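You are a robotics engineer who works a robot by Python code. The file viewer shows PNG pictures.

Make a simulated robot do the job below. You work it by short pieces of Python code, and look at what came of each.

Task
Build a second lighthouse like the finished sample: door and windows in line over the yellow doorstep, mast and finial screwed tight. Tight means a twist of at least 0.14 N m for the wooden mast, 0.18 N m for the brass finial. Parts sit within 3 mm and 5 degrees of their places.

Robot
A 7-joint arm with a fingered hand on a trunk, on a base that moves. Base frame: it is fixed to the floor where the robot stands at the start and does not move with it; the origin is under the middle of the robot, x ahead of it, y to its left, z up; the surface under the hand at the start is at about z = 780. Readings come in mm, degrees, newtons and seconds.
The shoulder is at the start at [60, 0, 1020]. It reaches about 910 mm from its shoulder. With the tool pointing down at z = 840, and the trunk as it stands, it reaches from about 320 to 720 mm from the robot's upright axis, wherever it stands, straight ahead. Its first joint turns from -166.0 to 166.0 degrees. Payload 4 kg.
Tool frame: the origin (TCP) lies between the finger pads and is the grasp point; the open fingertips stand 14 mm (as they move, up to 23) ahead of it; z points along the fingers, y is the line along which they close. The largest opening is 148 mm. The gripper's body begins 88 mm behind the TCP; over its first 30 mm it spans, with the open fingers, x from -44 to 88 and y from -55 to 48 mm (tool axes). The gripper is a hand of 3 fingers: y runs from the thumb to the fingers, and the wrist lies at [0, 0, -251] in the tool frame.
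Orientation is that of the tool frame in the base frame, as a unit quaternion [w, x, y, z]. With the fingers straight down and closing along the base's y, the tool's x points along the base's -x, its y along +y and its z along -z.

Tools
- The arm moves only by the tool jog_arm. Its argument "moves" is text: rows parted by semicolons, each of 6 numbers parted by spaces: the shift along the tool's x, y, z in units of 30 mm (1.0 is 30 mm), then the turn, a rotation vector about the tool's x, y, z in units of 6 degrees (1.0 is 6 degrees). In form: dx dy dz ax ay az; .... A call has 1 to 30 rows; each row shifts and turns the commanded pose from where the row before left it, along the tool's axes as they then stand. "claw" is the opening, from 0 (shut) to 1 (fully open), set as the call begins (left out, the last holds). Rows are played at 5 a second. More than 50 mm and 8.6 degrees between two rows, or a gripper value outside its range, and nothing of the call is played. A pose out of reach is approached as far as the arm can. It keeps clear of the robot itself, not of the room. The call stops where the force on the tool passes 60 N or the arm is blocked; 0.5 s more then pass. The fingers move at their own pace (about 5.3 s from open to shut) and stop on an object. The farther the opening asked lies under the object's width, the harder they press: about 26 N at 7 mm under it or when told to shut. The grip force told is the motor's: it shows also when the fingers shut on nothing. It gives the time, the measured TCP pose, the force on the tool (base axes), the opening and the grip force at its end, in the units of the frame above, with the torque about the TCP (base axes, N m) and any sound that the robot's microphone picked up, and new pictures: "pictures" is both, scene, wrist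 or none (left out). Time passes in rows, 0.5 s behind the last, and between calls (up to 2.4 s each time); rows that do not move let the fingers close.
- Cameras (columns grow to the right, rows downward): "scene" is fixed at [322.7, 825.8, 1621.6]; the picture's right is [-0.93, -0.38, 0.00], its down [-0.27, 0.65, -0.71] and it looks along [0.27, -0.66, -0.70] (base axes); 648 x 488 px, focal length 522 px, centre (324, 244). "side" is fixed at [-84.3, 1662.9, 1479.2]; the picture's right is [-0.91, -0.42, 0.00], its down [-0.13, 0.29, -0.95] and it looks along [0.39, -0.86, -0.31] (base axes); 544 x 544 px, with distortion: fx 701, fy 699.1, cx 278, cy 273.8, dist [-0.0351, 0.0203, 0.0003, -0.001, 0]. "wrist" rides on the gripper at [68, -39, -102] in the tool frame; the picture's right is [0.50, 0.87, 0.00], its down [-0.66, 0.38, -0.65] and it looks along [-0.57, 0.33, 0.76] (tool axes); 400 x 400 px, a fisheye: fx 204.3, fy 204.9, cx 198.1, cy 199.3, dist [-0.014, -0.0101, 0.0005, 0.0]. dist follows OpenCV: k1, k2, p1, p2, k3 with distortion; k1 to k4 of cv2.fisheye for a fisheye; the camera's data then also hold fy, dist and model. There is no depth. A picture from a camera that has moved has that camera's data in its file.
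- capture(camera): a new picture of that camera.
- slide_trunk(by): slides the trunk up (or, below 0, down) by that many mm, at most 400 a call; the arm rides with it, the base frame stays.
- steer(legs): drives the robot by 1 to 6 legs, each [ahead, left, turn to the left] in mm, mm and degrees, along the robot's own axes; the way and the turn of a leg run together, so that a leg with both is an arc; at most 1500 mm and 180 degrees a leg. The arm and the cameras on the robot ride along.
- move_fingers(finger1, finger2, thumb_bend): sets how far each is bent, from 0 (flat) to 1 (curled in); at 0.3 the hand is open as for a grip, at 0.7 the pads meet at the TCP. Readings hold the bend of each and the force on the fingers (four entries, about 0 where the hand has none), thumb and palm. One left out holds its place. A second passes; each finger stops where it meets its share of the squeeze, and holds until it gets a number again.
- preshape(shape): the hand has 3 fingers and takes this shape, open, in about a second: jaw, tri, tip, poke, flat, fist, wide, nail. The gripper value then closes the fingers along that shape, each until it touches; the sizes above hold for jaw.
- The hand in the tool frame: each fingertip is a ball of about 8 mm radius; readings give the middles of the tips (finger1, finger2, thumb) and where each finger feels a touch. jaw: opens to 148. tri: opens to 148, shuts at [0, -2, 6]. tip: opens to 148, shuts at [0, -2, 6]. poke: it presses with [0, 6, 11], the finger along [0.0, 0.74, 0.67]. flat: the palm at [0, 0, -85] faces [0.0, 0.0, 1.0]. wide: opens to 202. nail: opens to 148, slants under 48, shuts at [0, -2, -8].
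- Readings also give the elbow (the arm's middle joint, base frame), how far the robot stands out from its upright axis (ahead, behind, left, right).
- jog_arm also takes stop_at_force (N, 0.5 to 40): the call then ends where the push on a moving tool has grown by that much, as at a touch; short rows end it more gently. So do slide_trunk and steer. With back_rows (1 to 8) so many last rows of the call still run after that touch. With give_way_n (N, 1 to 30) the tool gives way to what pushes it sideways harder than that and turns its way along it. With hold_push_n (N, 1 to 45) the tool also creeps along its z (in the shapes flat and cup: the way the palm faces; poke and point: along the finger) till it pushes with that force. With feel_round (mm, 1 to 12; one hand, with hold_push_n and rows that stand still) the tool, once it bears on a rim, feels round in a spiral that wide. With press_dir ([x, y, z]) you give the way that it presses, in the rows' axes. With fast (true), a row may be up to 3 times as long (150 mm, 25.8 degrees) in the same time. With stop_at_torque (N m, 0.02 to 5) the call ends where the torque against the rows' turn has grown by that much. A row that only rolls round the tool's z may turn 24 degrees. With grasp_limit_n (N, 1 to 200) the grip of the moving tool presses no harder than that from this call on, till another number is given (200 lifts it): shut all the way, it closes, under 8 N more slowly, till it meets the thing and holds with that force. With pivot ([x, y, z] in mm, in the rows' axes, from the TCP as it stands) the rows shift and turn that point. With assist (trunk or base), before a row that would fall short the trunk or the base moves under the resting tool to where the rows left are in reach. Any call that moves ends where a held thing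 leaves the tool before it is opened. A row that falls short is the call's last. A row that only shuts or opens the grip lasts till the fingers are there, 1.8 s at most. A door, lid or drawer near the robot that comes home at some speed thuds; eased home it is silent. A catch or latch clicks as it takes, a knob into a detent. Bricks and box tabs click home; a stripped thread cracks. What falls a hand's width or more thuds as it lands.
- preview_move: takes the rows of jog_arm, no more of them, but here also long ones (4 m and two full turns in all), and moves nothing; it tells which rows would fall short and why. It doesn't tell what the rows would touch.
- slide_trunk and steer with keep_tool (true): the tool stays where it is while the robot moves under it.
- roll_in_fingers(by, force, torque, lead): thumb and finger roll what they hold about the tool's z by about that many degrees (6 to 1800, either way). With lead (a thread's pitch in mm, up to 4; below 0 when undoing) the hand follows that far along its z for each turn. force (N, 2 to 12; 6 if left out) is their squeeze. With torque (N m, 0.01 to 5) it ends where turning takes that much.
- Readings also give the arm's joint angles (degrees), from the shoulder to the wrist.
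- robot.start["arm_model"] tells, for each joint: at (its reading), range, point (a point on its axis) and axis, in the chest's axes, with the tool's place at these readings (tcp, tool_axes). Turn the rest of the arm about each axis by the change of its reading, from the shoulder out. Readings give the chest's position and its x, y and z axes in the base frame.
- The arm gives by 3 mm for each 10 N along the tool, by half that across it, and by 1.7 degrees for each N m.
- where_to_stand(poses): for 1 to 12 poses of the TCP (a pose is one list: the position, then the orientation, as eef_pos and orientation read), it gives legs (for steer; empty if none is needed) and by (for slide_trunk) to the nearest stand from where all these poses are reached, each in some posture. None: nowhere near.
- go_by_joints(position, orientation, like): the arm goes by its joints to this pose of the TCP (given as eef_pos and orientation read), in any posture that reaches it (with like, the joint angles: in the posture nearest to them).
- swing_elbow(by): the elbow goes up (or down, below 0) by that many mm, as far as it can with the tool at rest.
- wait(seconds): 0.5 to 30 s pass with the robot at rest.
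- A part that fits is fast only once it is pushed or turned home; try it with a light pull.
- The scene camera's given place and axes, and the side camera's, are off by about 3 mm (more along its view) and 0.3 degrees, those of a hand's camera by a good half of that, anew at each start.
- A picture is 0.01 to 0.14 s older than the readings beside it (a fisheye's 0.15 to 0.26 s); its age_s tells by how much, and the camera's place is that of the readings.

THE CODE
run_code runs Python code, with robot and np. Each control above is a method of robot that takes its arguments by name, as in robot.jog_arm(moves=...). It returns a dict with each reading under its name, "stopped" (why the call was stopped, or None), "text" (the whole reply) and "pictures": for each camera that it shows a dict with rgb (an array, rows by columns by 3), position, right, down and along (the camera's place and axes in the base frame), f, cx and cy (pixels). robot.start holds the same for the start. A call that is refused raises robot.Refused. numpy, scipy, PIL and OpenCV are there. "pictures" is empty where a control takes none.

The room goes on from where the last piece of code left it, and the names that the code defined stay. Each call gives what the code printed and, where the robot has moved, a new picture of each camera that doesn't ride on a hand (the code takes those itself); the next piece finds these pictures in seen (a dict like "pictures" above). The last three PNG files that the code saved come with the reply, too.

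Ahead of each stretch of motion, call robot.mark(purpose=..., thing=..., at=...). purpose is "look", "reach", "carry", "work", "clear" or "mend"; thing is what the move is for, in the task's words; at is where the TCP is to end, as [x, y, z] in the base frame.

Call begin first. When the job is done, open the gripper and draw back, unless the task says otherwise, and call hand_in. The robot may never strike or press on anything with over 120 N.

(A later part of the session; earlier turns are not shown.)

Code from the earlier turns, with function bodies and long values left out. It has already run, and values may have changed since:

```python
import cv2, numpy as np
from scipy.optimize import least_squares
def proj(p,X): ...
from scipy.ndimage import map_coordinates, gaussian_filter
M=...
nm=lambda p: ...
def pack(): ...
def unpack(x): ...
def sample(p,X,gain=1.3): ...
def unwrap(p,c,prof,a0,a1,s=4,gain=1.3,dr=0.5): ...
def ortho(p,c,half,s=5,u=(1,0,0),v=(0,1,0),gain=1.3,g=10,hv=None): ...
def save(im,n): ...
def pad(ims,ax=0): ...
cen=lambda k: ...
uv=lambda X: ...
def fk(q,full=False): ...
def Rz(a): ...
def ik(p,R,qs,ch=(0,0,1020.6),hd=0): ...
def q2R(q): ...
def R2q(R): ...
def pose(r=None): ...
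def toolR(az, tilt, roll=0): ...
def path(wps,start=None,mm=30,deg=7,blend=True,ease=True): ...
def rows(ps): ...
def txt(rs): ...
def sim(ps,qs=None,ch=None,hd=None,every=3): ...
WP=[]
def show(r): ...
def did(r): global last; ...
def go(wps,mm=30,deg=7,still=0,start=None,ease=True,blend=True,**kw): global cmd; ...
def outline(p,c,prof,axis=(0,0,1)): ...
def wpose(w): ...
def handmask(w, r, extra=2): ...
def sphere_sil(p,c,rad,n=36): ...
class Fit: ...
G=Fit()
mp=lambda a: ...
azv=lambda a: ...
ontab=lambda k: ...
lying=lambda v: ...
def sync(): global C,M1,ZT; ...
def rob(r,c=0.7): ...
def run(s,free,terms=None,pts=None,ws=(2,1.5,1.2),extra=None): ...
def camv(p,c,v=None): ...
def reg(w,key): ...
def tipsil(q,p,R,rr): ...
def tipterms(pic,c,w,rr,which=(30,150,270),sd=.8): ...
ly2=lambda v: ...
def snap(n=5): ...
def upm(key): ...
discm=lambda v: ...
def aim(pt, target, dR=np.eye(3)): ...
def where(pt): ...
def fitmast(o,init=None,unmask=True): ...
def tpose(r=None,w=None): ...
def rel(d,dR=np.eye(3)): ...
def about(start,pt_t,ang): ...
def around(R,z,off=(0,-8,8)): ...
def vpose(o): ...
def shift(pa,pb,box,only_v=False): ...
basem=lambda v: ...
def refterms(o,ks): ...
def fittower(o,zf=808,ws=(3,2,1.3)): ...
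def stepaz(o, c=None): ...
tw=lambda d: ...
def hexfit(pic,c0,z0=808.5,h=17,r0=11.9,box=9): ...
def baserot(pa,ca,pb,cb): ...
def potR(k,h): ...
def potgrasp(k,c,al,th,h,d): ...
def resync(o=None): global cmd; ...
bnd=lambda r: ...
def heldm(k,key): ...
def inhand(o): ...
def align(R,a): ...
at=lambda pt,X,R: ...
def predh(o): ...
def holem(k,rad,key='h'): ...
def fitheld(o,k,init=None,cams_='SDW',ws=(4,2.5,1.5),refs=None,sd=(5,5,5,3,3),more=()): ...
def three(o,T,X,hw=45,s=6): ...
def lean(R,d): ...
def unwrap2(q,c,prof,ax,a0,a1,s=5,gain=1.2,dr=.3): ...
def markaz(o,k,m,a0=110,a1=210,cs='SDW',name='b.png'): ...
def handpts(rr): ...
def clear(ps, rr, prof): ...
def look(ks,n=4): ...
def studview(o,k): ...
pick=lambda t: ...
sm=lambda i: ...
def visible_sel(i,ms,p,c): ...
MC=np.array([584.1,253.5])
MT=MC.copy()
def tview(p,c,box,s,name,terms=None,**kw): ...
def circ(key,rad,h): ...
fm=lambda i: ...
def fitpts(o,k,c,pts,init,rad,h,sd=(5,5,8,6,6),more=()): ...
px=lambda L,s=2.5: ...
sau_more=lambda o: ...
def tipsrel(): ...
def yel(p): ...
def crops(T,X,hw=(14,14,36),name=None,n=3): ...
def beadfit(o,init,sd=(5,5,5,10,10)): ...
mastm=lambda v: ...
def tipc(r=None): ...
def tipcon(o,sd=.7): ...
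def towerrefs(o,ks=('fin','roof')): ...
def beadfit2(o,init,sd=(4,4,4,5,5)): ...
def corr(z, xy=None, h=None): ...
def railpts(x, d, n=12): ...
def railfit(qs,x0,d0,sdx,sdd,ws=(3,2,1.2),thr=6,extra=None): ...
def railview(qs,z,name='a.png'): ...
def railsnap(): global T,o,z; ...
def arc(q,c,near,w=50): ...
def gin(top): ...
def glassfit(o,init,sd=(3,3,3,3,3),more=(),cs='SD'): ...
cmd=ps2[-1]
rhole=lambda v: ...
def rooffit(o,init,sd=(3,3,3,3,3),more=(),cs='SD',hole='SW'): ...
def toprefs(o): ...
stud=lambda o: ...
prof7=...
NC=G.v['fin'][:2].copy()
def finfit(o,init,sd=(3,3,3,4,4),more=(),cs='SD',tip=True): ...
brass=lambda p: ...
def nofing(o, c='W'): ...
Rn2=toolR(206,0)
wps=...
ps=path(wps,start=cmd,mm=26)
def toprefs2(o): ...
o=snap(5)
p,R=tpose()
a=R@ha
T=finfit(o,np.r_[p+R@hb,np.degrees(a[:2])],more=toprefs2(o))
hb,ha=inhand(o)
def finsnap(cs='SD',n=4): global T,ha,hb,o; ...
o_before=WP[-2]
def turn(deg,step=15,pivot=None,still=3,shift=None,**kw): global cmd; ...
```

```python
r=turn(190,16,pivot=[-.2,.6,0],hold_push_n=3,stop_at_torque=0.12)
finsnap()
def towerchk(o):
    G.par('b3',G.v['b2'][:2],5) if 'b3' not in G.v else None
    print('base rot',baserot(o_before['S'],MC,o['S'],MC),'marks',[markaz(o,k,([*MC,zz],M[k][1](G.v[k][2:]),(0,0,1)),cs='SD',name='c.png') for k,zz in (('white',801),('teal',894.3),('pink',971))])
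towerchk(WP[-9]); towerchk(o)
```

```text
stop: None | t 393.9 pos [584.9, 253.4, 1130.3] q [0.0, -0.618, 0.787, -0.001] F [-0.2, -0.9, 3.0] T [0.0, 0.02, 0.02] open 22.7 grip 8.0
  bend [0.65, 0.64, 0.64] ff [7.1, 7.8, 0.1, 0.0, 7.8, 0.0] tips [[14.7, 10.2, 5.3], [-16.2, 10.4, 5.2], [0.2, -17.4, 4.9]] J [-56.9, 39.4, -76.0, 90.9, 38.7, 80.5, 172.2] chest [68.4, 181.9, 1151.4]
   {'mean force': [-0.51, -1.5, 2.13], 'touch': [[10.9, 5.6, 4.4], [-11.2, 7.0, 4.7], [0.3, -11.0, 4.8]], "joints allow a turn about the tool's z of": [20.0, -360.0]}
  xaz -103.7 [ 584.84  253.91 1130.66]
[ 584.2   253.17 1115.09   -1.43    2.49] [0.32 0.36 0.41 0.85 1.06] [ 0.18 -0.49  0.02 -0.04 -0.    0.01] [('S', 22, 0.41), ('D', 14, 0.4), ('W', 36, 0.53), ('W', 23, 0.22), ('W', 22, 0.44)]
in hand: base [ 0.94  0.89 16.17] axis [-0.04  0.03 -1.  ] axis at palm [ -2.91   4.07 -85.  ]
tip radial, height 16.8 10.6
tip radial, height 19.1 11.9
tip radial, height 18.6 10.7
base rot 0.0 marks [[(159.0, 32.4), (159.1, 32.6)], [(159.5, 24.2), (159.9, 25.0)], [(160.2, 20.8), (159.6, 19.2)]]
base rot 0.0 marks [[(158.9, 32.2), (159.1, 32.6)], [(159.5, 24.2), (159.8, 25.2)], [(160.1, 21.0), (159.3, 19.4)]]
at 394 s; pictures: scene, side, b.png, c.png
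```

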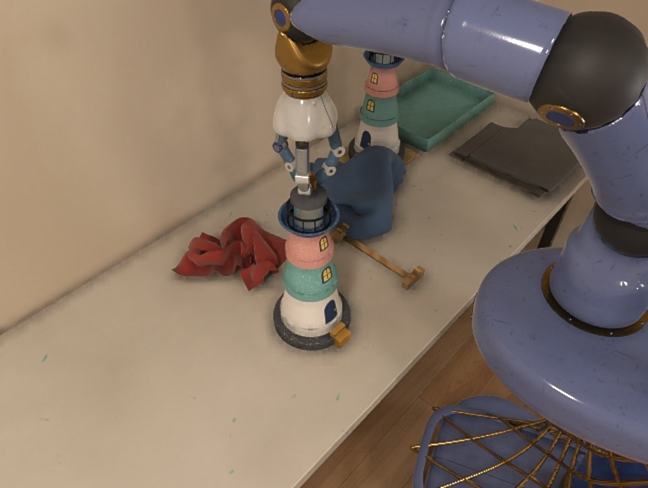

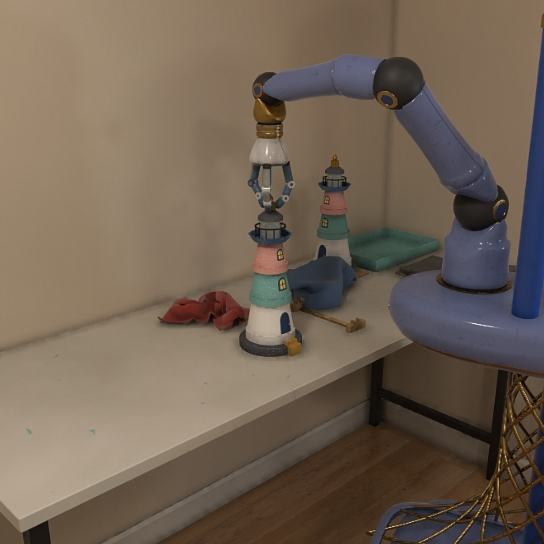

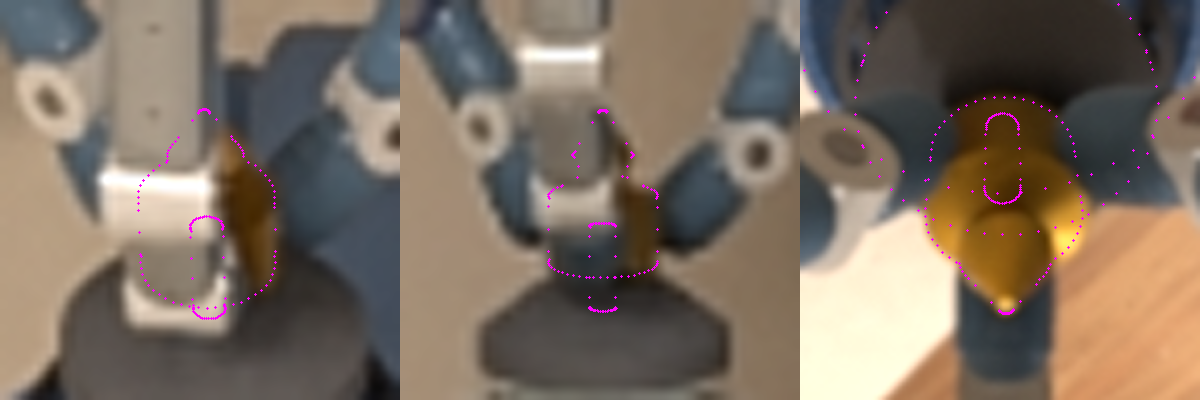

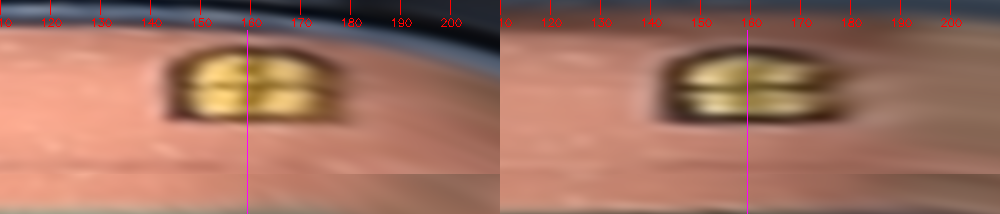

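```python
def rewind(deg=310):
    global o,T
    did(robot.jog_arm(moves='0 0 0 0 0 0',claw=0.25))
    turn(-deg,23,still=0)
    o=snap(4); G.par('h',np.r_[MT,1114,0,0],[.5,.5,3,.2,.2])
    T=[dict(p=o[c],c=c,m=heldm('fin','h'),sel=nofing(o,c),nomask=1) for c in 'SDW']+toprefs2(o)
    G.run(['h',o['W']['key']],T,[],ws=(3,2,1.5,1.2)); print('fin',G.v['h'],G.rms); d=G.v['h'][:3]+[0,0,17]-vpose(o)[0]; print('to centre',d,'tilt',np.degrees(vpose(o)[1][:2,2]))
    save(crops(T+stud(o),[*MT,1128],hw=(24,20,50)),'b.png'); return d
d=rewind()
```

```text
stop: None | t 396.2 pos [584.8, 253.5, 1130.3] q [0.0, -0.618, 0.787, -0.001] F [0.2, -0.6, 0.8] T [0.01, 0.0, -0.01] open 36.3 grip 0.1
  bend [0.6, 0.6, 0.6] ff [0.0, 0.0, 0.1, 0.0, 0.1, 0.0] tips [[23.1, 12.2, 6.7], [-22.0, 12.5, 5.0], [0.6, -26.3, 6.1]] J [-56.9, 39.4, -76.0, 90.9, 38.6, 80.5, 172.2] chest [68.7, 182.1, 1151.4]
   {'mean force': [0.04, -0.41, 0.7], "joints allow a turn about the tool's z of": [20.0, -360.0]}
stop: None | t 399.6 pos [584.6, 253.2, 1129.0] q [0.002, -0.227, 0.974, 0.0] F [0.8, -1.3, -0.4] T [0.0, 0.06, -0.02] open 36.2 grip 0.1
  bend [0.6, 0.6, 0.61] ff [0.1, 0.1, 0.0, 0.1, 0.1, 0.0] tips [[23.1, 12.2, 6.7], [-22.7, 12.9, 4.7], [0.6, -26.3, 6.1]] J [-18.1, 19.6, -13.5, 91.2, 4.8, 69.6, -111.3] chest [68.7, 182.1, 1151.2]
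   {"joints allow a turn about the tool's z of": [330.0, -70.0]}
  xaz -153.7 [ 584.87  253.27 1129.19]
fin [ 583.67  253.33 1115.26   -0.03    0.06] [('S', 41, 0.32), ('D', 26, 0.4), ('W', 61, 0.53), ('W', 24, 0.22), ('W', 17, 0.31)]
to centre [-2.    0.41  2.41] tilt [ 0.37 -0.09]
at 400 s; pictures: scene, side, b.png
```

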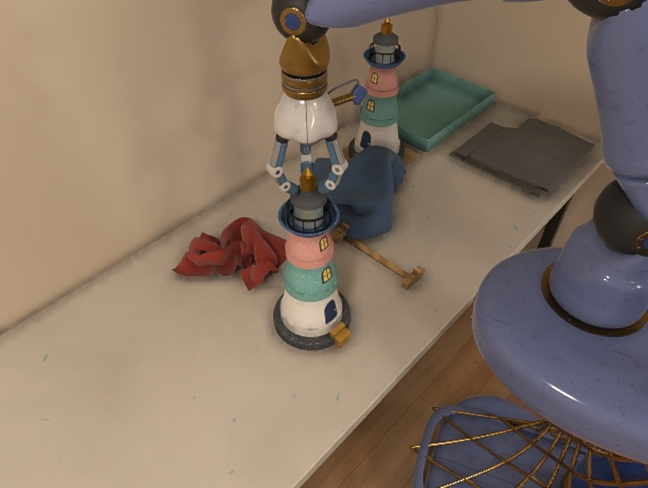

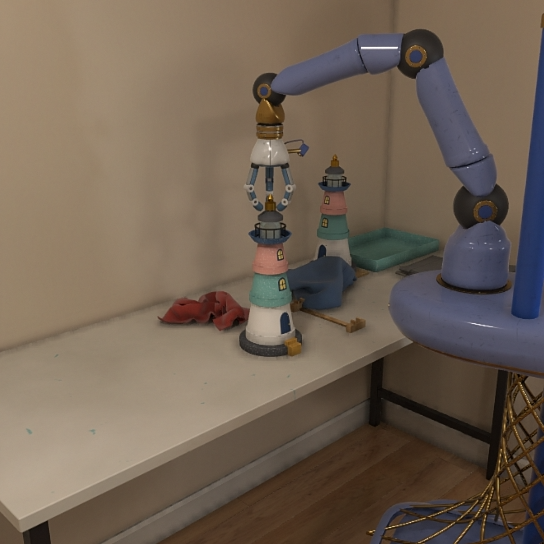

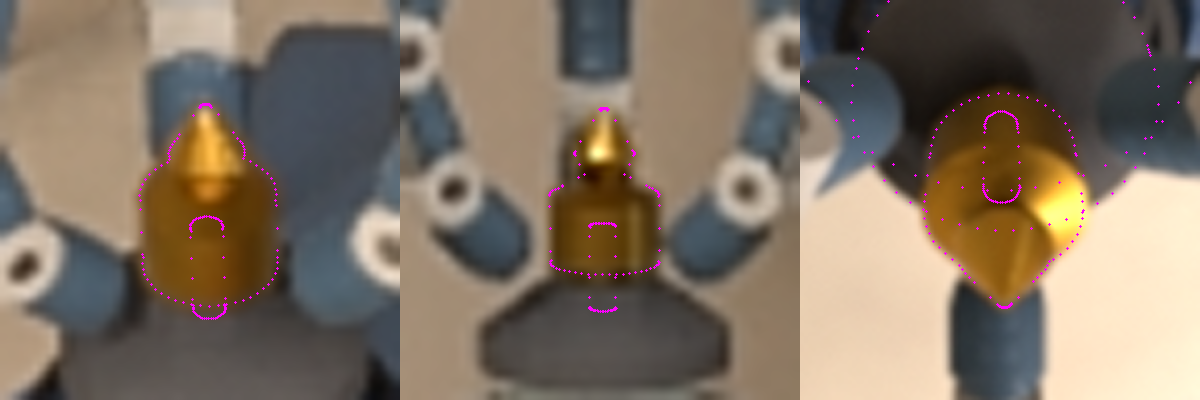

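```python
def findrop(a,b):
    out=[]
    for c,hw in (('S',5),('D',3)):
        q=camv(a[c],c); u=proj(q,[*MT,1141])[0]; g=np.mgrid[-hw-3:hw+3.1,-hw:hw+.1]; dv=proj(q,[*MT,1140])[0]-u
        sm=lambda im,s,t:np.stack([map_coordinates(np.asarray(im['rgb'],float)[...,k],[u[1]+g[0]+s*dv[1],u[0]+g[1]+t],order=3) for k in range(3)])
        A_=sm(a[c],0,0); out.append(least_squares(lambda x:(sm(b[c],x[0]-5,x[1]-5)*x[2]-A_).ravel(),[5,5,1],diff_step=1e-2).x[0]-5)
    return np.round(out,2)
o_sunk=WP[-4]; print('drop so far',findrop(o_sunk,o))
def regrip(d,lim=8):
    rs=[np.r_[cmd[1].T@np.array(d,float)/30,0,0,0]]+[np.zeros(6)]*5
    return did(robot.jog_arm(moves=txt(rs),claw=0,grasp_limit_n=lim))
r=regrip([-1.3,0.1,1.3],10)
if np.hypot(*r['mean force'][:2])<3:
    r=turn(300,15,pivot=[-.2,.4,0],hold_push_n=3,stop_at_torque=0.1)
finsnap(); towerchk(o)
```

```text
drop so far [0.7  0.59]
stop: None | t 401.1 pos [584.7, 252.6, 1130.9] q [0.001, -0.225, 0.974, 0.0] F [0.0, 0.4, 1.1] T [-0.03, 0.02, -0.01] open 19.6 grip 6.9
  bend [0.64, 0.64, 0.65] ff [7.0, 6.5, 0.0, 0.1, 6.8, 0.1] tips [[16.4, 9.1, 6.7], [-16.1, 9.1, 6.1], [0.3, -16.5, 6.0]] J [-18.1, 19.4, -13.5, 91.2, 4.8, 69.8, -111.1] chest [68.8, 182.0, 1151.2]
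   {'mean force': [0.3, -0.21, 0.3], 'touch': [[12.8, 5.1, 6.6], [-11.0, 8.1, 6.3], [1.8, -10.7, 5.6]], "joints allow a turn about the tool's z of": [330.0, -70.0]}
stop: None | t 406.1 pos [584.7, 252.3, 1128.1] q [0.004, -0.681, 0.732, 0.0] F [1.7, 1.6, 3.0] T [0.01, 0.05, 0.01] open 19.2 grip 10.2
  bend [0.64, 0.65, 0.65] ff [10.7, 8.1, 0.0, 0.1, 10.9, 0.0] tips [[16.4, 9.1, 6.7], [-16.1, 9.1, 6.1], [-0.2, -15.7, 5.8]] J [-52.6, 31.7, -64.2, 91.5, 29.6, 75.2, 169.4] chest [68.6, 182.1, 1151.2]
   {'mean force': [1.19, 0.39, 2.69], 'touch': [[12.1, 5.4, 5.6], [-9.0, 7.5, 6.1], [0.7, -11.2, 5.3]], "joints allow a turn about the tool's z of": [30.0, -360.0]}
  xaz -94.1 [ 584.24  253.69 1128.67]
[ 583.95  252.9  1113.8    -2.18    2.37] [0.31 0.39 0.51 0.88 0.97] [-0.99 -0.17 -0.16 -0.02  0.11  0.03] [('S', 19, 0.73), ('D', 10, 0.49), ('W', 35, 0.45), ('W', 24, 0.22), ('W', 23, 0.39)]
in hand: base [ 1.39  1.05 15.7 ] axis [-0.04  0.03 -1.  ] axis at palm [ -3.02   4.23 -85.  ]
tip radial, height 17.2 8.6
tip radial, height 18.7 10.6
tip radial, height 17.1 9.4
base rot 0.0 marks [[(158.9, 32.2), (159.1, 32.6)], [(159.5, 24.2), (159.9, 25.4)], [(160.1, 21.0), (159.4, 19.6)]]
at 406 s; pictures: scene, side, b.png, c.png
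```

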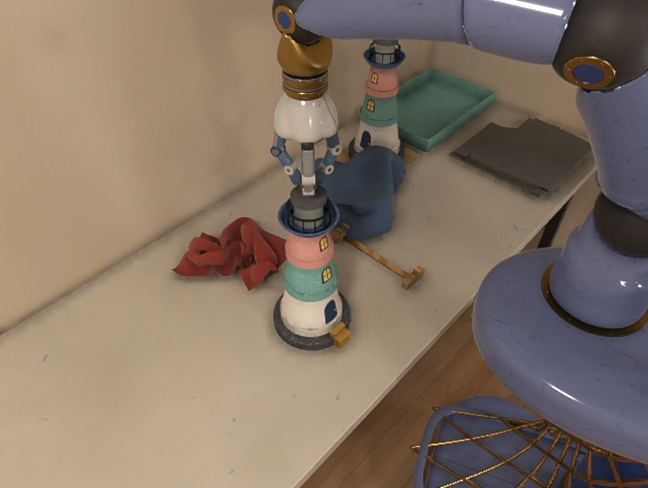

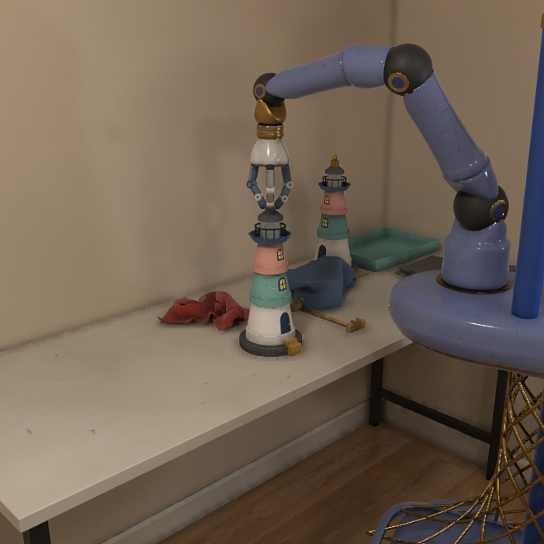

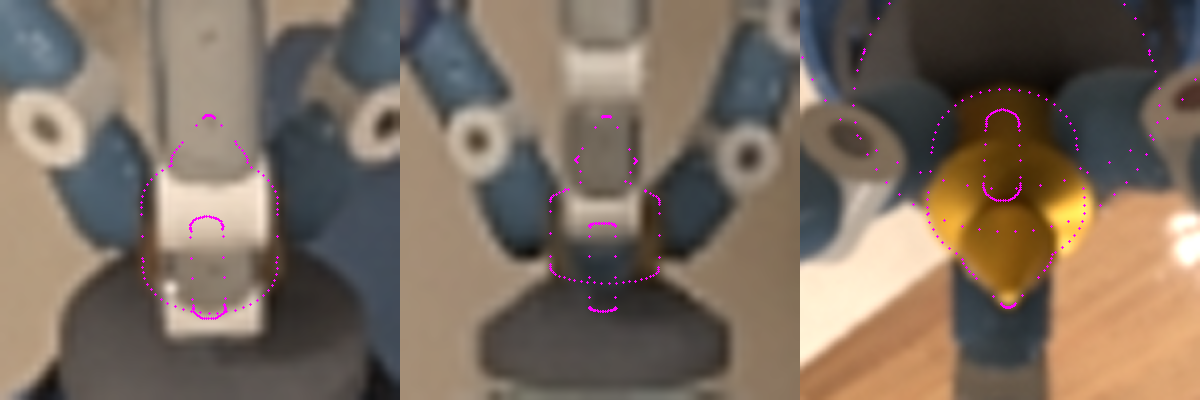

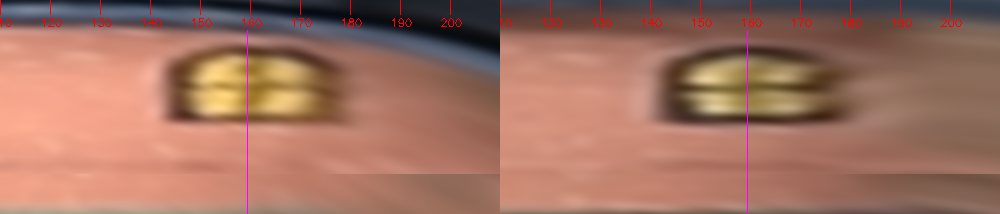

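```python
o_s1=WP[-2]
d=rewind(300); print('drop',findrop(o_sunk,o),findrop(o_s1,o))
```

```text
stop: None | t 407.3 pos [583.6, 253.2, 1128.1] q [0.002, -0.683, 0.73, 0.0] F [0.4, -0.2, -1.3] T [0.02, 0.03, -0.02] open 36.8 grip 0.1
  bend [0.6, 0.6, 0.6] ff [0.0, 0.0, 0.0, 0.1, 0.0, 0.0] tips [[23.0, 12.4, 5.9], [-23.6, 12.7, 6.1], [0.4, -27.3, 5.3]] J [-52.5, 31.8, -64.1, 91.5, 29.6, 75.2, 169.1] chest [68.7, 182.0, 1151.2]
   {'mean force': [0.27, 0.29, 1.44], "joints allow a turn about the tool's z of": [30.0, -360.0]}
stop: None | t 410.7 pos [583.5, 252.7, 1128.1] q [0.001, -0.228, 0.974, 0.0] F [0.0, -0.7, 0.0] T [0.02, 0.02, -0.02] open 37.3 grip 0.1
  bend [0.6, 0.6, 0.6] ff [0.1, 0.1, 0.1, 0.0, 0.0, 0.1] tips [[23.0, 12.4, 5.9], [-22.9, 14.2, 4.9], [0.4, -27.3, 5.3]] J [-11.1, 19.1, -4.4, 91.4, 1.6, 69.4, -108.9] chest [68.8, 181.9, 1151.0]
   {"joints allow a turn about the tool's z of": [330.0, -70.0]}
  xaz -153.5 [ 584.08  253.39 1128.66]
fin [ 583.73  253.39 1114.5     0.01    0.06] [('S', 43, 0.37), ('D', 25, 0.42), ('W', 56, 0.63), ('W', 24, 0.36), ('W', 17, 0.39)]
to centre [-1.19  0.27  2.45] tilt [ 0.31 -0.03]
drop [1.47 1.9 ] [0.65 0.95]
at 411 s; pictures: scene, side, b.png
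```

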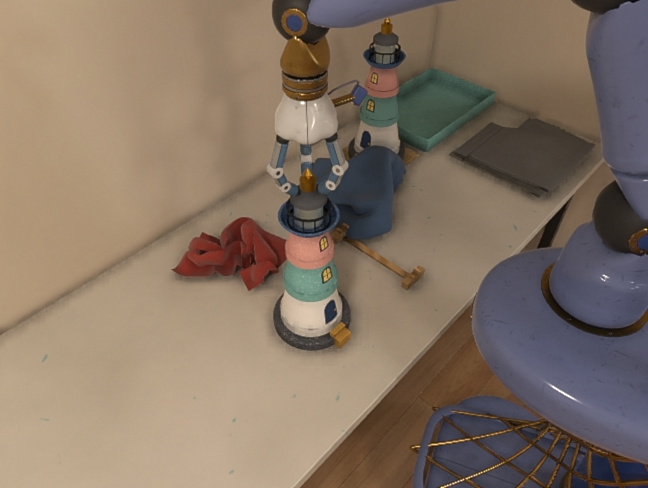

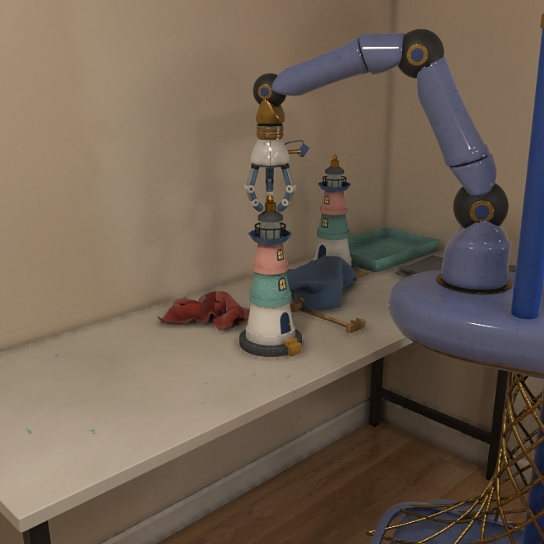

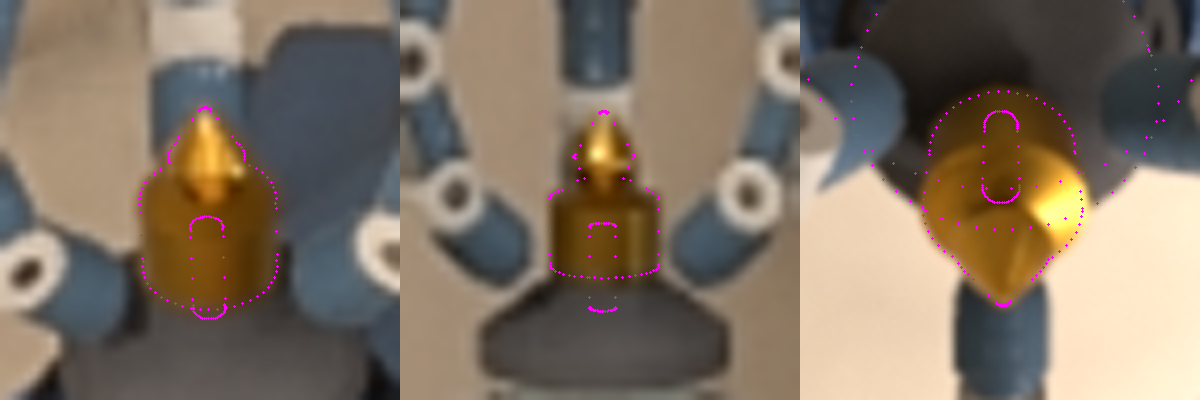

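```python
r=regrip([d[0]*.6,d[1]*.5,d[2]*.8],10)
assert np.hypot(*r['mean force'][:2])<3
r=turn(300,14,pivot=[-.2,.4,0],hold_push_n=3,stop_at_torque=0.1)
finsnap(); towerchk(o)
```

```text
stop: None | t 412.0 pos [584.4, 252.1, 1130.7] q [0.002, -0.226, 0.974, 0.001] F [-0.8, -1.9, -0.4] T [0.03, 0.05, 0.0] open 20.0 grip 6.6
  bend [0.65, 0.64, 0.65] ff [5.8, 5.0, 0.0, 0.0, 6.0, 0.0] tips [[14.7, 9.3, 5.8], [-15.3, 8.5, 5.8], [0.2, -17.7, 6.3]] J [-11.1, 18.9, -4.5, 91.5, 1.6, 69.5, -108.6] chest [68.6, 181.8, 1151.0]
   {'mean force': [0.03, -0.36, 0.34], 'touch': [[9.6, 6.7, 6.1], [-10.7, 7.7, 5.7], [-1.6, -12.3, 6.3]], "joints allow a turn about the tool's z of": [330.0, -70.0]}
stop: None | t 417.4 pos [583.9, 251.4, 1127.7] q [0.003, -0.68, 0.733, -0.002] F [1.1, -2.8, 3.2] T [-0.07, -0.05, 0.03] open 19.4 grip 10.2
  bend [0.65, 0.65, 0.65] ff [10.7, 9.4, 0.1, 0.0, 10.6, 0.1] tips [[14.4, 9.3, 5.8], [-16.4, 8.7, 5.0], [0.3, -16.9, 6.8]] J [-48.0, 27.7, -55.6, 91.8, 23.9, 72.8, 173.9] chest [68.6, 181.7, 1151.0]
   {'mean force': [0.84, -2.99, 3.0], 'touch': [[8.5, 7.1, 5.7], [-11.3, 6.9, 5.0], [-2.3, -11.9, 6.9]], "joints allow a turn about the tool's z of": [30.0, -360.0]}
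  xaz -94.3 [ 584.02  252.86 1127.9 ]
[ 584.37  253.33 1113.49   -2.32    2.25] [0.31 0.4  0.62 0.85 0.93] [-0.02 -0.54 -0.15 -0.06 -0.01 -0.01] [('S', 20, 0.51), ('D', 8, 0.62), ('W', 36, 0.38), ('W', 24, 0.28), ('W', 21, 0.46)]
in hand: base [-0.07  0.35 15.15] axis [-0.04  0.03 -1.  ] axis at palm [ -4.09   3.66 -85.  ]
tip radial, height 17.2 9.1
tip radial, height 17.8 11.1
tip radial, height 17.5 7.8
base rot 0.0 marks [[(158.9, 32.2), (159.1, 32.6)], [(159.5, 24.2), (159.8, 25.2)], [(160.1, 21.0), (159.3, 19.4)]]
at 417 s; pictures: scene, side, b.png, c.png
```

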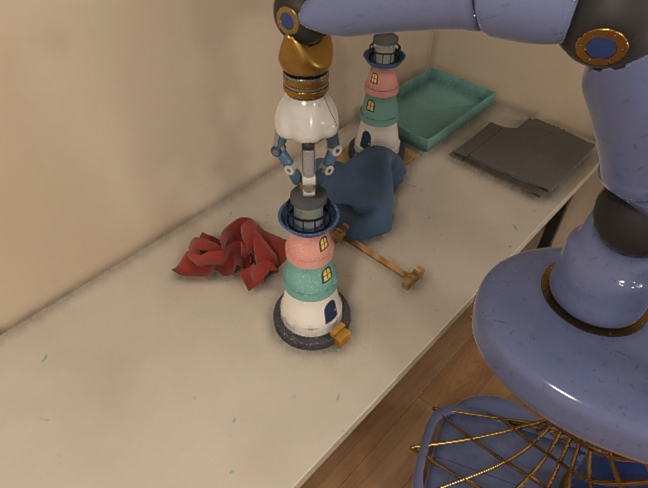

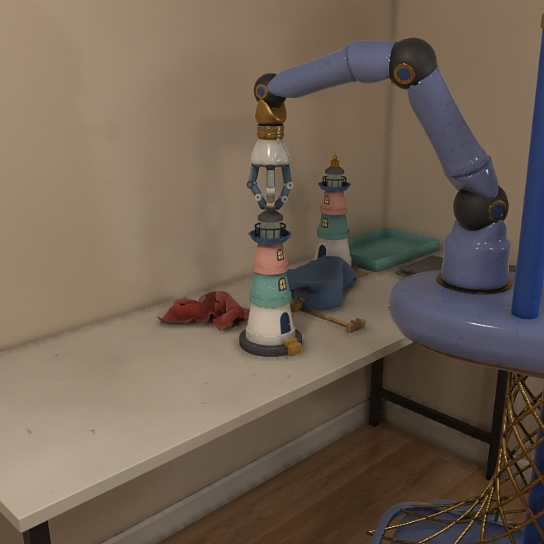

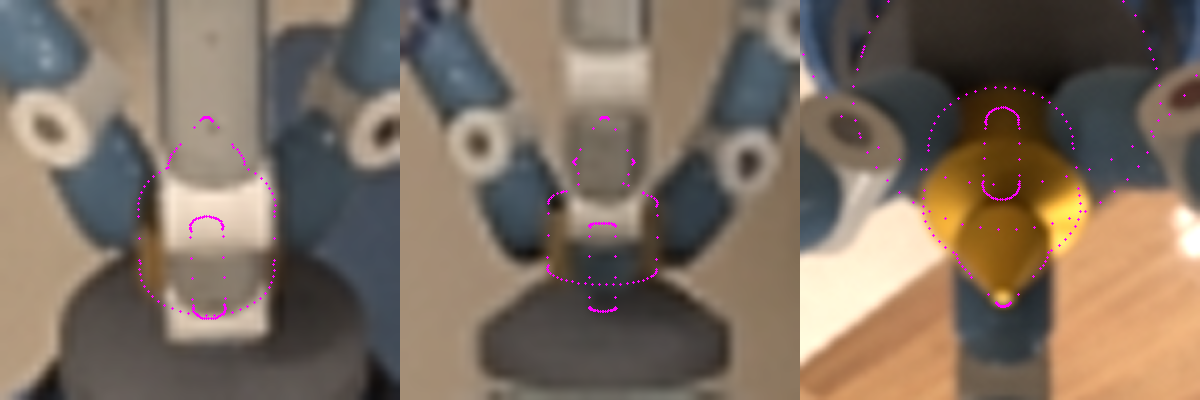

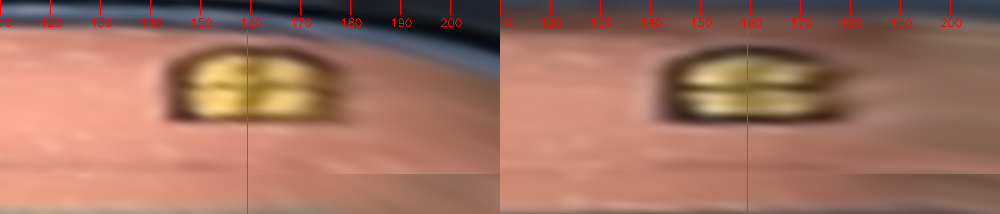

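```python
o_s2=WP[-2]
d=rewind(300); print('drop',findrop(o_sunk,o),findrop(o_s2,o)); o_s3=o
r=regrip([d[0]*.6,d[1]*.5,d[2]*.9],10)
assert np.hypot(*r['mean force'][:2])<3
r=turn(280,12,hold_push_n=3,stop_at_torque=0.1)
finsnap(); towerchk(o)
```

```text
stop: None | t 419.4 pos [584.0, 251.2, 1127.6] q [0.003, -0.68, 0.733, -0.001] F [-0.7, 0.1, 0.3] T [0.0, -0.01, -0.03] open 34.9 grip 0.0
  bend [0.6, 0.6, 0.61] ff [0.0, 0.1, 0.0, 0.0, 0.1, 0.0] tips [[22.6, 13.4, 6.1], [-23.0, 13.0, 5.7], [0.3, -26.4, 5.7]] J [-48.2, 27.9, -56.1, 91.8, 24.2, 72.9, 173.6] chest [68.7, 182.1, 1151.0]
   {'mean force': [0.26, -0.29, 0.63], "joints allow a turn about the tool's z of": [30.0, -360.0]}
stop: None | t 422.8 pos [584.3, 254.2, 1126.0] q [0.0, -0.226, 0.974, 0.002] F [-0.9, -1.0, -0.5] T [0.0, -0.01, 0.0] open 35.4 grip 0.0
  bend [0.6, 0.6, 0.61] ff [0.0, 0.0, 0.0, 0.0, 0.0, 0.1] tips [[22.6, 13.4, 6.1], [-23.0, 13.0, 5.7], [0.3, -26.4, 5.7]] J [-7.8, 19.2, -0.3, 91.5, 0.3, 69.2, -107.6] chest [68.7, 182.0, 1151.0]
   {"joints allow a turn about the tool's z of": [330.0, -70.0]}
  xaz -153.8 [ 584.26  254.13 1126.59]
fin [ 583.78  253.19 1113.39    0.      0.06] [('S', 41, 0.37), ('D', 23, 0.43), ('W', 59, 0.56), ('W', 24, 0.29), ('W', 17, 0.39)]
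to centre [-1.27 -0.31  3.3 ] tilt [0.24 0.04]
drop [2.19 2.68] [0.8  1.52]
stop: None | t 424.2 pos [582.8, 253.5, 1129.3] q [0.001, -0.225, 0.974, 0.002] F [-0.4, -0.5, -0.9] T [-0.02, 0.0, 0.02] open 21.3 grip 6.7
  bend [0.65, 0.65, 0.64] ff [5.8, 5.4, 0.0, 0.0, 6.0, 0.1] tips [[16.3, 8.9, 5.3], [-16.4, 9.3, 5.5], [-0.3, -18.6, 5.9]] J [-7.8, 19.0, -0.3, 91.4, 0.3, 69.6, -107.5] chest [68.7, 182.0, 1151.0]
   {'mean force': [0.15, -0.19, 0.28], 'touch': [[12.2, 4.6, 4.8], [-11.0, 5.0, 5.4], [0.0, -12.1, 5.8]], "joints allow a turn about the tool's z of": [330.0, -70.0]}
stop: None | t 430.3 pos [583.4, 250.9, 1127.4] q [-0.005, 0.797, -0.604, 0.001] F [0.1, -0.4, 2.6] T [-0.03, 0.0, 0.02] open 22.6 grip 10.1
  bend [0.65, 0.65, 0.64] ff [8.3, 8.3, 0.1, 0.1, 11.3, 0.0] tips [[15.1, 8.5, 4.8], [-16.6, 7.4, 4.9], [0.1, -17.7, 5.0]] J [-40.9, 23.9, -44.5, 92.1, 17.9, 71.0, 158.6] chest [68.5, 182.0, 1151.0]
   {'mean force': [-0.14, 0.06, 2.91], 'touch': [[10.0, 5.3, 5.1], [-12.0, 3.8, 5.2], [0.4, -12.7, 5.6]], "joints allow a turn about the tool's z of": [50.0, -350.0]}
  xaz -74.3 [ 582.75  252.18 1127.5 ]
[ 584.02  253.33 1112.71   -1.16    0.48] [0.34 0.36 0.39 1.08 0.86] [-0.83 -0.21  0.14 -0.02  0.09  0.02] [('S', 21, 0.42), ('D', 11, 0.54), ('W', 35, 0.58), ('W', 24, 0.26), ('W', 23, 0.45)]
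in hand: base [ 0.24 -0.68 15.7 ] axis [-0.02  0.01 -1.  ] axis at palm [ -1.86  -0.17 -85.  ]
tip radial, height 17.6 10.6
tip radial, height 18.4 11.2
tip radial, height 17.1 10.6
base rot 0.0 marks [[(158.9, 32.2), (159.1, 32.6)], [(159.5, 24.2), (159.8, 25.2)], [(160.1, 21.0), (159.3, 19.4)]]
at 430 s; pictures: scene, side, b.png, c.png
```

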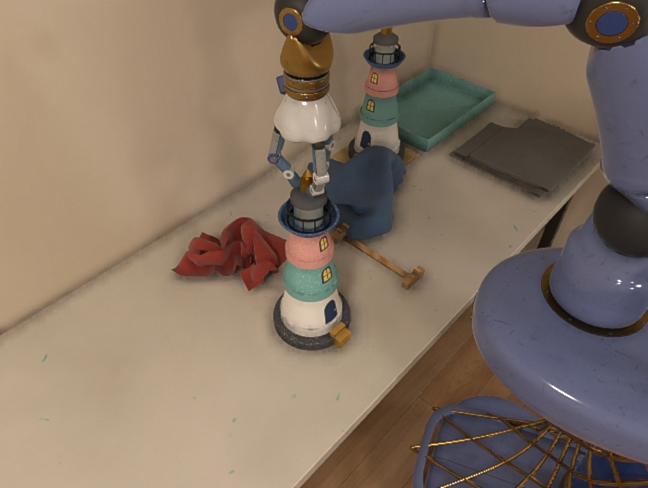

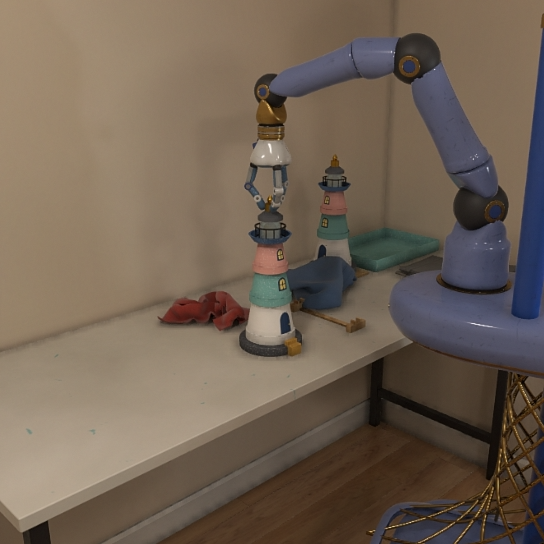

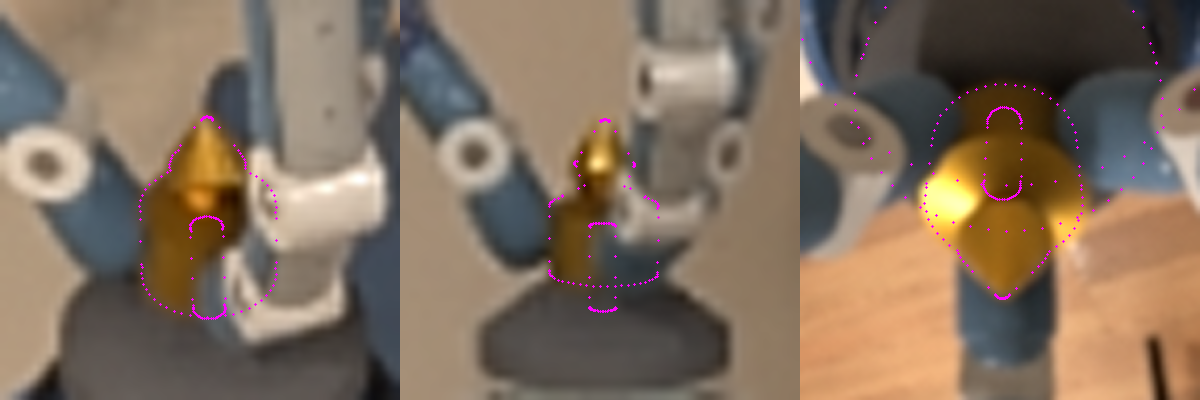

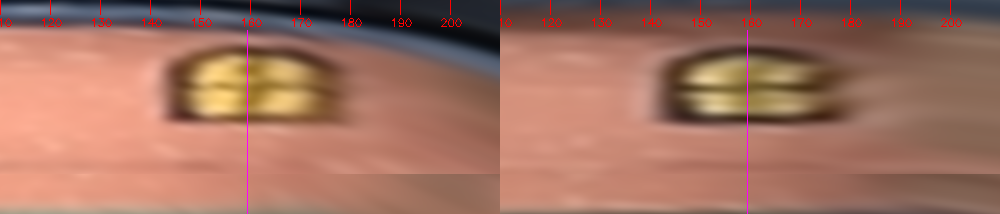

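```python
d=rewind(280); print('drop',findrop(o_sunk,o),findrop(o_s3,o)); o_s4=o
r=regrip([d[0]*.7,d[1]*.7,d[2]*.9],16)
assert np.hypot(*r['mean force'][:2])<3.5
r=turn(150,6,hold_push_n=5,stop_at_torque=0.1)
finsnap(); towerchk(o)
```

```text
stop: None | t 431.5 pos [584.9, 252.7, 1127.7] q [-0.004, 0.798, -0.602, 0.0] F [0.0, -0.4, 0.7] T [-0.02, 0.01, 0.02] open 37.9 grip 0.1
  bend [0.61, 0.61, 0.6] ff [0.0, 0.1, 0.0, 0.1, 0.0, 0.0] tips [[23.0, 13.0, 5.4], [-22.0, 12.8, 6.3], [0.6, -26.1, 5.4]] J [-40.8, 24.1, -44.4, 91.9, 18.0, 71.0, 158.4] chest [68.7, 182.0, 1151.0]
   {'mean force': [-0.09, 0.19, 1.39], "joints allow a turn about the tool's z of": [50.0, -350.0]}
stop: None | t 434.8 pos [584.4, 253.2, 1127.8] q [-0.001, -0.227, 0.974, 0.002] F [0.5, -0.6, -1.0] T [0.02, -0.02, -0.02] open 38.1 grip 0.1
  bend [0.6, 0.6, 0.6] ff [0.0, 0.0, 0.1, 0.0, 0.0, 0.0] tips [[23.0, 13.0, 5.4], [-23.3, 13.0, 5.7], [0.6, -26.1, 5.4]] J [-4.8, 19.2, 3.5, 91.5, -1.0, 69.4, -106.5] chest [68.7, 182.0, 1151.0]
   {"joints allow a turn about the tool's z of": [330.0, -70.0]}
  xaz -153.7 [ 583.91  253.35 1127.32]
fin [ 583.81  253.21 1112.79    0.01    0.05] [('S', 42, 0.41), ('D', 27, 0.43), ('W', 56, 0.57), ('W', 24, 0.34), ('W', 16, 0.36)]
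to centre [-0.44 -0.12  2.58] tilt [0.04 0.09]
drop [3.49 3.57] [1.13 0.12]
stop: None | t 436.5 pos [582.6, 252.6, 1128.2] q [0.0, -0.225, 0.974, 0.002] F [-0.6, -0.8, 0.1] T [-0.03, 0.01, -0.02] open 22.1 grip 10.9
  bend [0.66, 0.65, 0.64] ff [8.5, 10.3, 0.1, 0.1, 9.6, 0.0] tips [[15.3, 8.1, 4.2], [-15.3, 9.7, 6.4], [-1.1, -18.1, 4.8]] J [-4.8, 19.0, 3.5, 91.5, -1.0, 69.6, -106.3] chest [68.8, 182.0, 1150.9]
   {'mean force': [-0.16, -0.39, 0.36], 'touch': [[10.1, 6.9, 4.8], [-11.2, 5.4, 7.0], [-1.1, -13.6, 5.2]], "joints allow a turn about the tool's z of": [330.0, -70.0]}
stop: None | t 442.5 pos [583.5, 253.0, 1128.2] q [0.001, 0.882, 0.472, 0.004] F [1.4, 2.3, 5.5] T [-0.04, 0.0, -0.01] open 22.5 grip 16.4
  bend [0.66, 0.65, 0.64] ff [15.3, 18.0, 0.0, 0.0, 14.1, 0.0] tips [[15.1, 8.4, 4.9], [-15.4, 9.6, 5.6], [-0.2, -17.6, 4.4]] J [-22.1, 19.6, -18.4, 92.0, 6.6, 69.0, 37.3] chest [68.6, 182.2, 1151.0]
   {'mean force': [1.27, 2.08, 4.79], 'touch': [[10.0, 7.7, 4.6], [-11.7, 7.1, 4.8], [-1.3, -12.2, 4.9]], "joints allow a turn about the tool's z of": [180.0, -220.0]}
  xaz 56.3 [ 583.13  253.98 1127.98]
[ 583.31  252.92 1113.14   -1.22    1.66] [0.37 0.39 0.52 0.94 0.93] [ 0.15 -0.18  0.63  0.02 -0.01  0.  ] [('S', 25, 0.45), ('D', 12, 0.47), ('W', 29, 0.34), ('W', 21, 0.52), ('W', 23, 0.48)]
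in hand: base [-0.38  1.06 15.59] axis [ 0.02 -0.03 -1.  ] axis at palm [  1.32  -2.01 -85.  ]
tip radial, height 17.1 10.7
tip radial, height 17.6 9.5
tip radial, height 18.3 11.7
base rot 0.0 marks [[(159.0, 32.4), (159.1, 32.6)], [(159.5, 24.2), (159.9, 25.0)], [(160.1, 21.0), (159.3, 19.4)]]
at 443 s; pictures: scene, side, b.png, c.png
```

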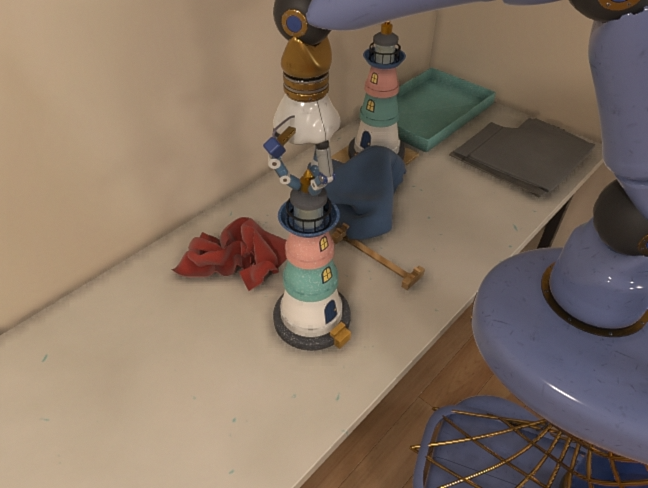

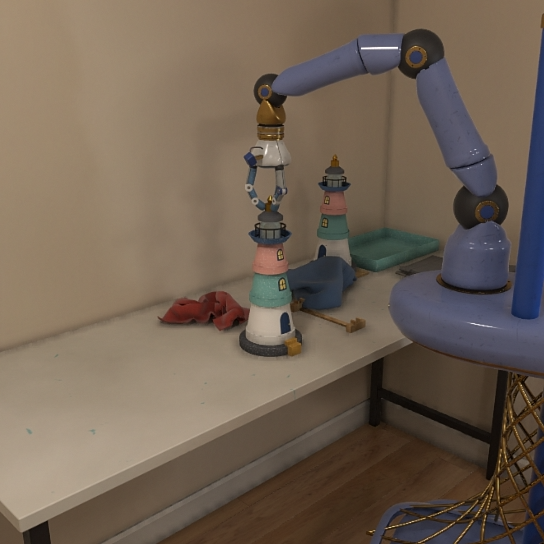

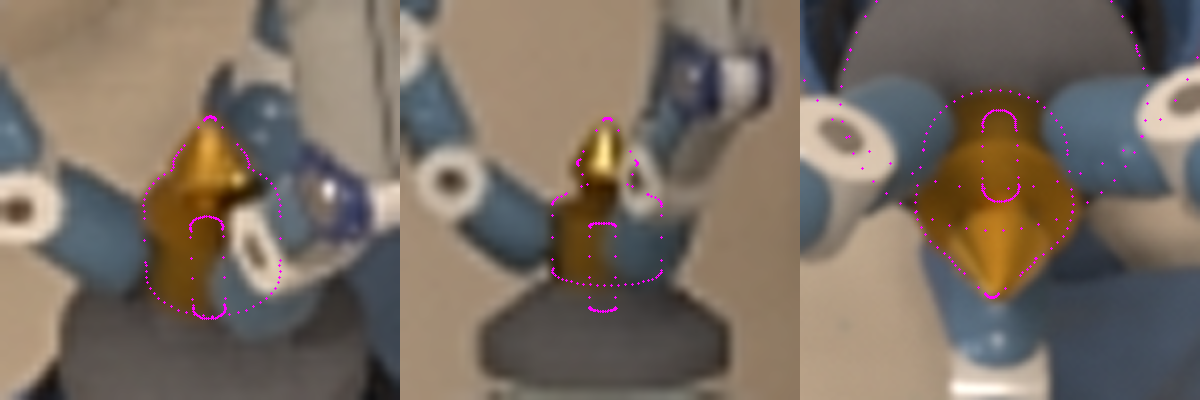

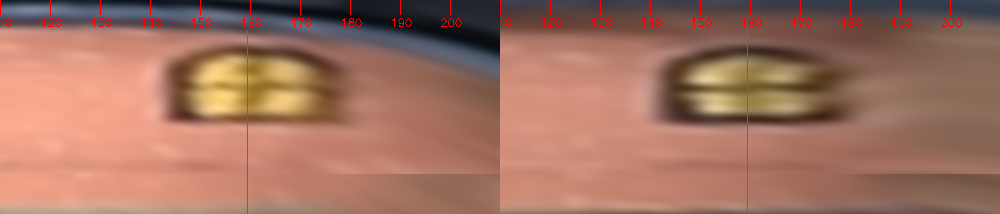

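```python
r=turn(145,6,shift=[.2,.35,0],hold_push_n=5,stop_at_torque=0.1)
finsnap(); towerchk(o)
```

```text
stop: None | t 449.4 pos [584.0, 252.5, 1125.9] q [-0.003, 0.715, -0.699, 0.001] F [1.1, -2.8, 5.2] T [-0.04, 0.01, 0.08] open 22.1 grip 16.6
  bend [0.65, 0.65, 0.64] ff [16.6, 16.7, 0.0, 0.0, 13.0, 0.0] tips [[15.1, 8.4, 4.9], [-13.9, 11.6, 5.1], [-0.2, -17.6, 4.4]] J [-40.2, 23.8, -43.4, 91.8, 17.3, 70.8, 173.5] chest [68.5, 181.7, 1151.0]
   {'mean force': [1.58, -2.45, 5.55], 'touch': [[10.4, 6.9, 5.1], [-9.9, 8.3, 4.7], [-0.9, -11.5, 5.2]], "joints allow a turn about the tool's z of": [30.0, -360.0]}
  xaz -88.7 [ 584.08  252.77 1126.69]
[ 583.99  253.05 1111.33   -2.38    1.46] [0.31 0.33 0.39 0.87 0.87] [-0.64  0.02  0.4   0.03  0.08  0.02] [('S', 23, 0.43), ('D', 13, 0.49), ('W', 36, 0.5), ('W', 24, 0.28), ('W', 20, 0.39)]
in hand: base [ 0.3   0.64 15.79] axis [-0.03  0.03 -1.  ] axis at palm [ -3.01   3.66 -85.  ]
tip radial, height 16.9 10.6
tip radial, height 17.5 11.5
tip radial, height 18.6 10.9
base rot 0.0 marks [[(159.0, 32.4), (159.1, 32.6)], [(159.6, 24.4), (159.8, 24.8)], [(160.0, 20.8), (159.3, 19.4)]]
at 449 s; pictures: scene, side, b.png, c.png
```

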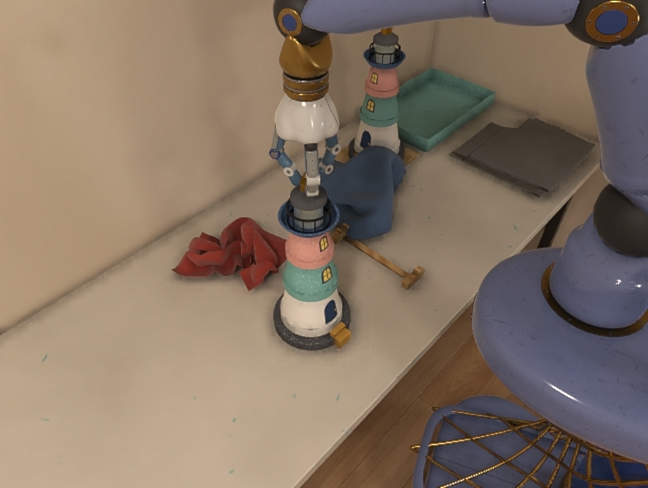

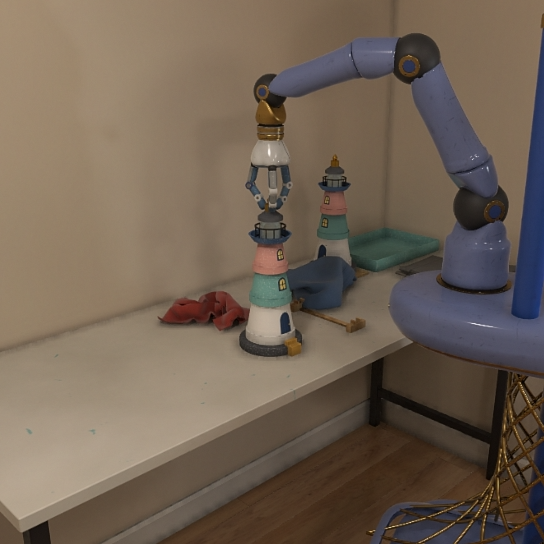

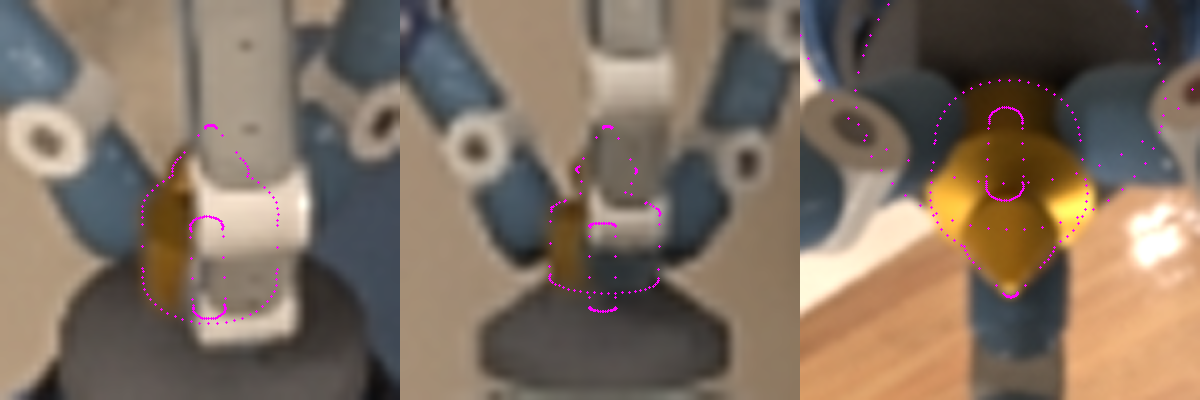

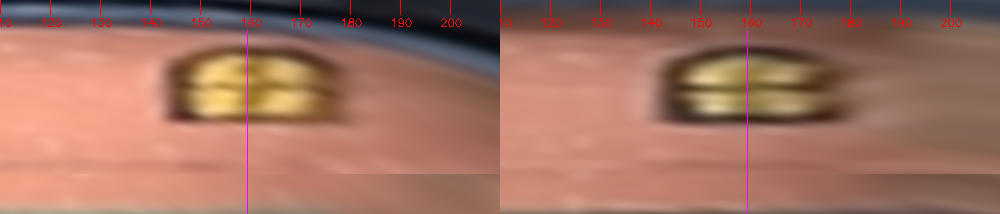

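```python
c_=robot.capture(camera='side'); print([k for k in c_.keys()]); print(c_['text'][:300])
def tq(n=3):
    v=[robot.wait(seconds=.5) for i in range(n)]; t=np.array([x['torque'] for x in v]); print('Tz',t[:,2],'mean',t.mean(0),'F',np.mean([x['mean force'] for x in v],0)); return t[:,2].mean()
if 'torque' in c_: print([robot.capture(camera='side')['torque'] for i in range(8)])
d=rewind(175); print('drop',findrop(o_sunk,o),findrop(o_s4,o)); o_s5=o
```

```text
['stopped', 'text', 'taken', 'pictures']
taken
stop: None | t 451.6 pos [584.1, 252.5, 1126.0] q [-0.004, 0.715, -0.7, -0.001] F [-0.5, 0.3, 0.9] T [0.02, 0.0, 0.0] open 37.9 grip 0.1
  bend [0.6, 0.6, 0.6] ff [0.0, 0.1, 0.0, 0.0, 0.1, 0.0] tips [[21.8, 13.0, 6.2], [-22.8, 14.2, 5.3], [-0.1, -26.3, 5.1]] J [-40.1, 23.8, -43.4, 91.8, 17.4, 70.9, 173.5] chest [68.7, 182.0, 1151.0]
   {'mean force': [0.18, -0.2, 0.53], "joints allow a turn about the tool's z of": [0.0, -360.0]}
stop: None | t 454.0 pos [582.7, 252.9, 1125.4] q [0.001, 0.73, 0.683, 0.001] F [0.0, 0.0, -1.2] T [-0.01, -0.02, 0.0] open 38.3 grip 0.1
  bend [0.6, 0.6, 0.59] ff [0.0, 0.0, 0.0, 0.0, 0.0, 0.0] tips [[21.8, 13.0, 6.2], [-23.0, 13.2, 6.6], [-0.1, -26.3, 5.1]] J [-16.1, 19.3, -10.7, 91.9, 3.7, 68.9, 9.6] chest [68.7, 182.0, 1151.0]
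   {"joints allow a turn about the tool's z of": [210.0, -190.0]}
  xaz 86.3 [ 583.22  253.33 1125.85]
fin [ 583.82  253.3  1112.33   -0.02    0.  ] [('S', 41, 0.39), ('D', 23, 0.44), ('W', 58, 0.46), ('W', 23, 0.39), ('W', 17, 0.47)]
to centre [0.9  1.02 2.87] tilt [-0.11 -0.19]
drop [3.85 5.91] [0.29 2.24]
at 454 s; pictures: scene, side, b.png
```

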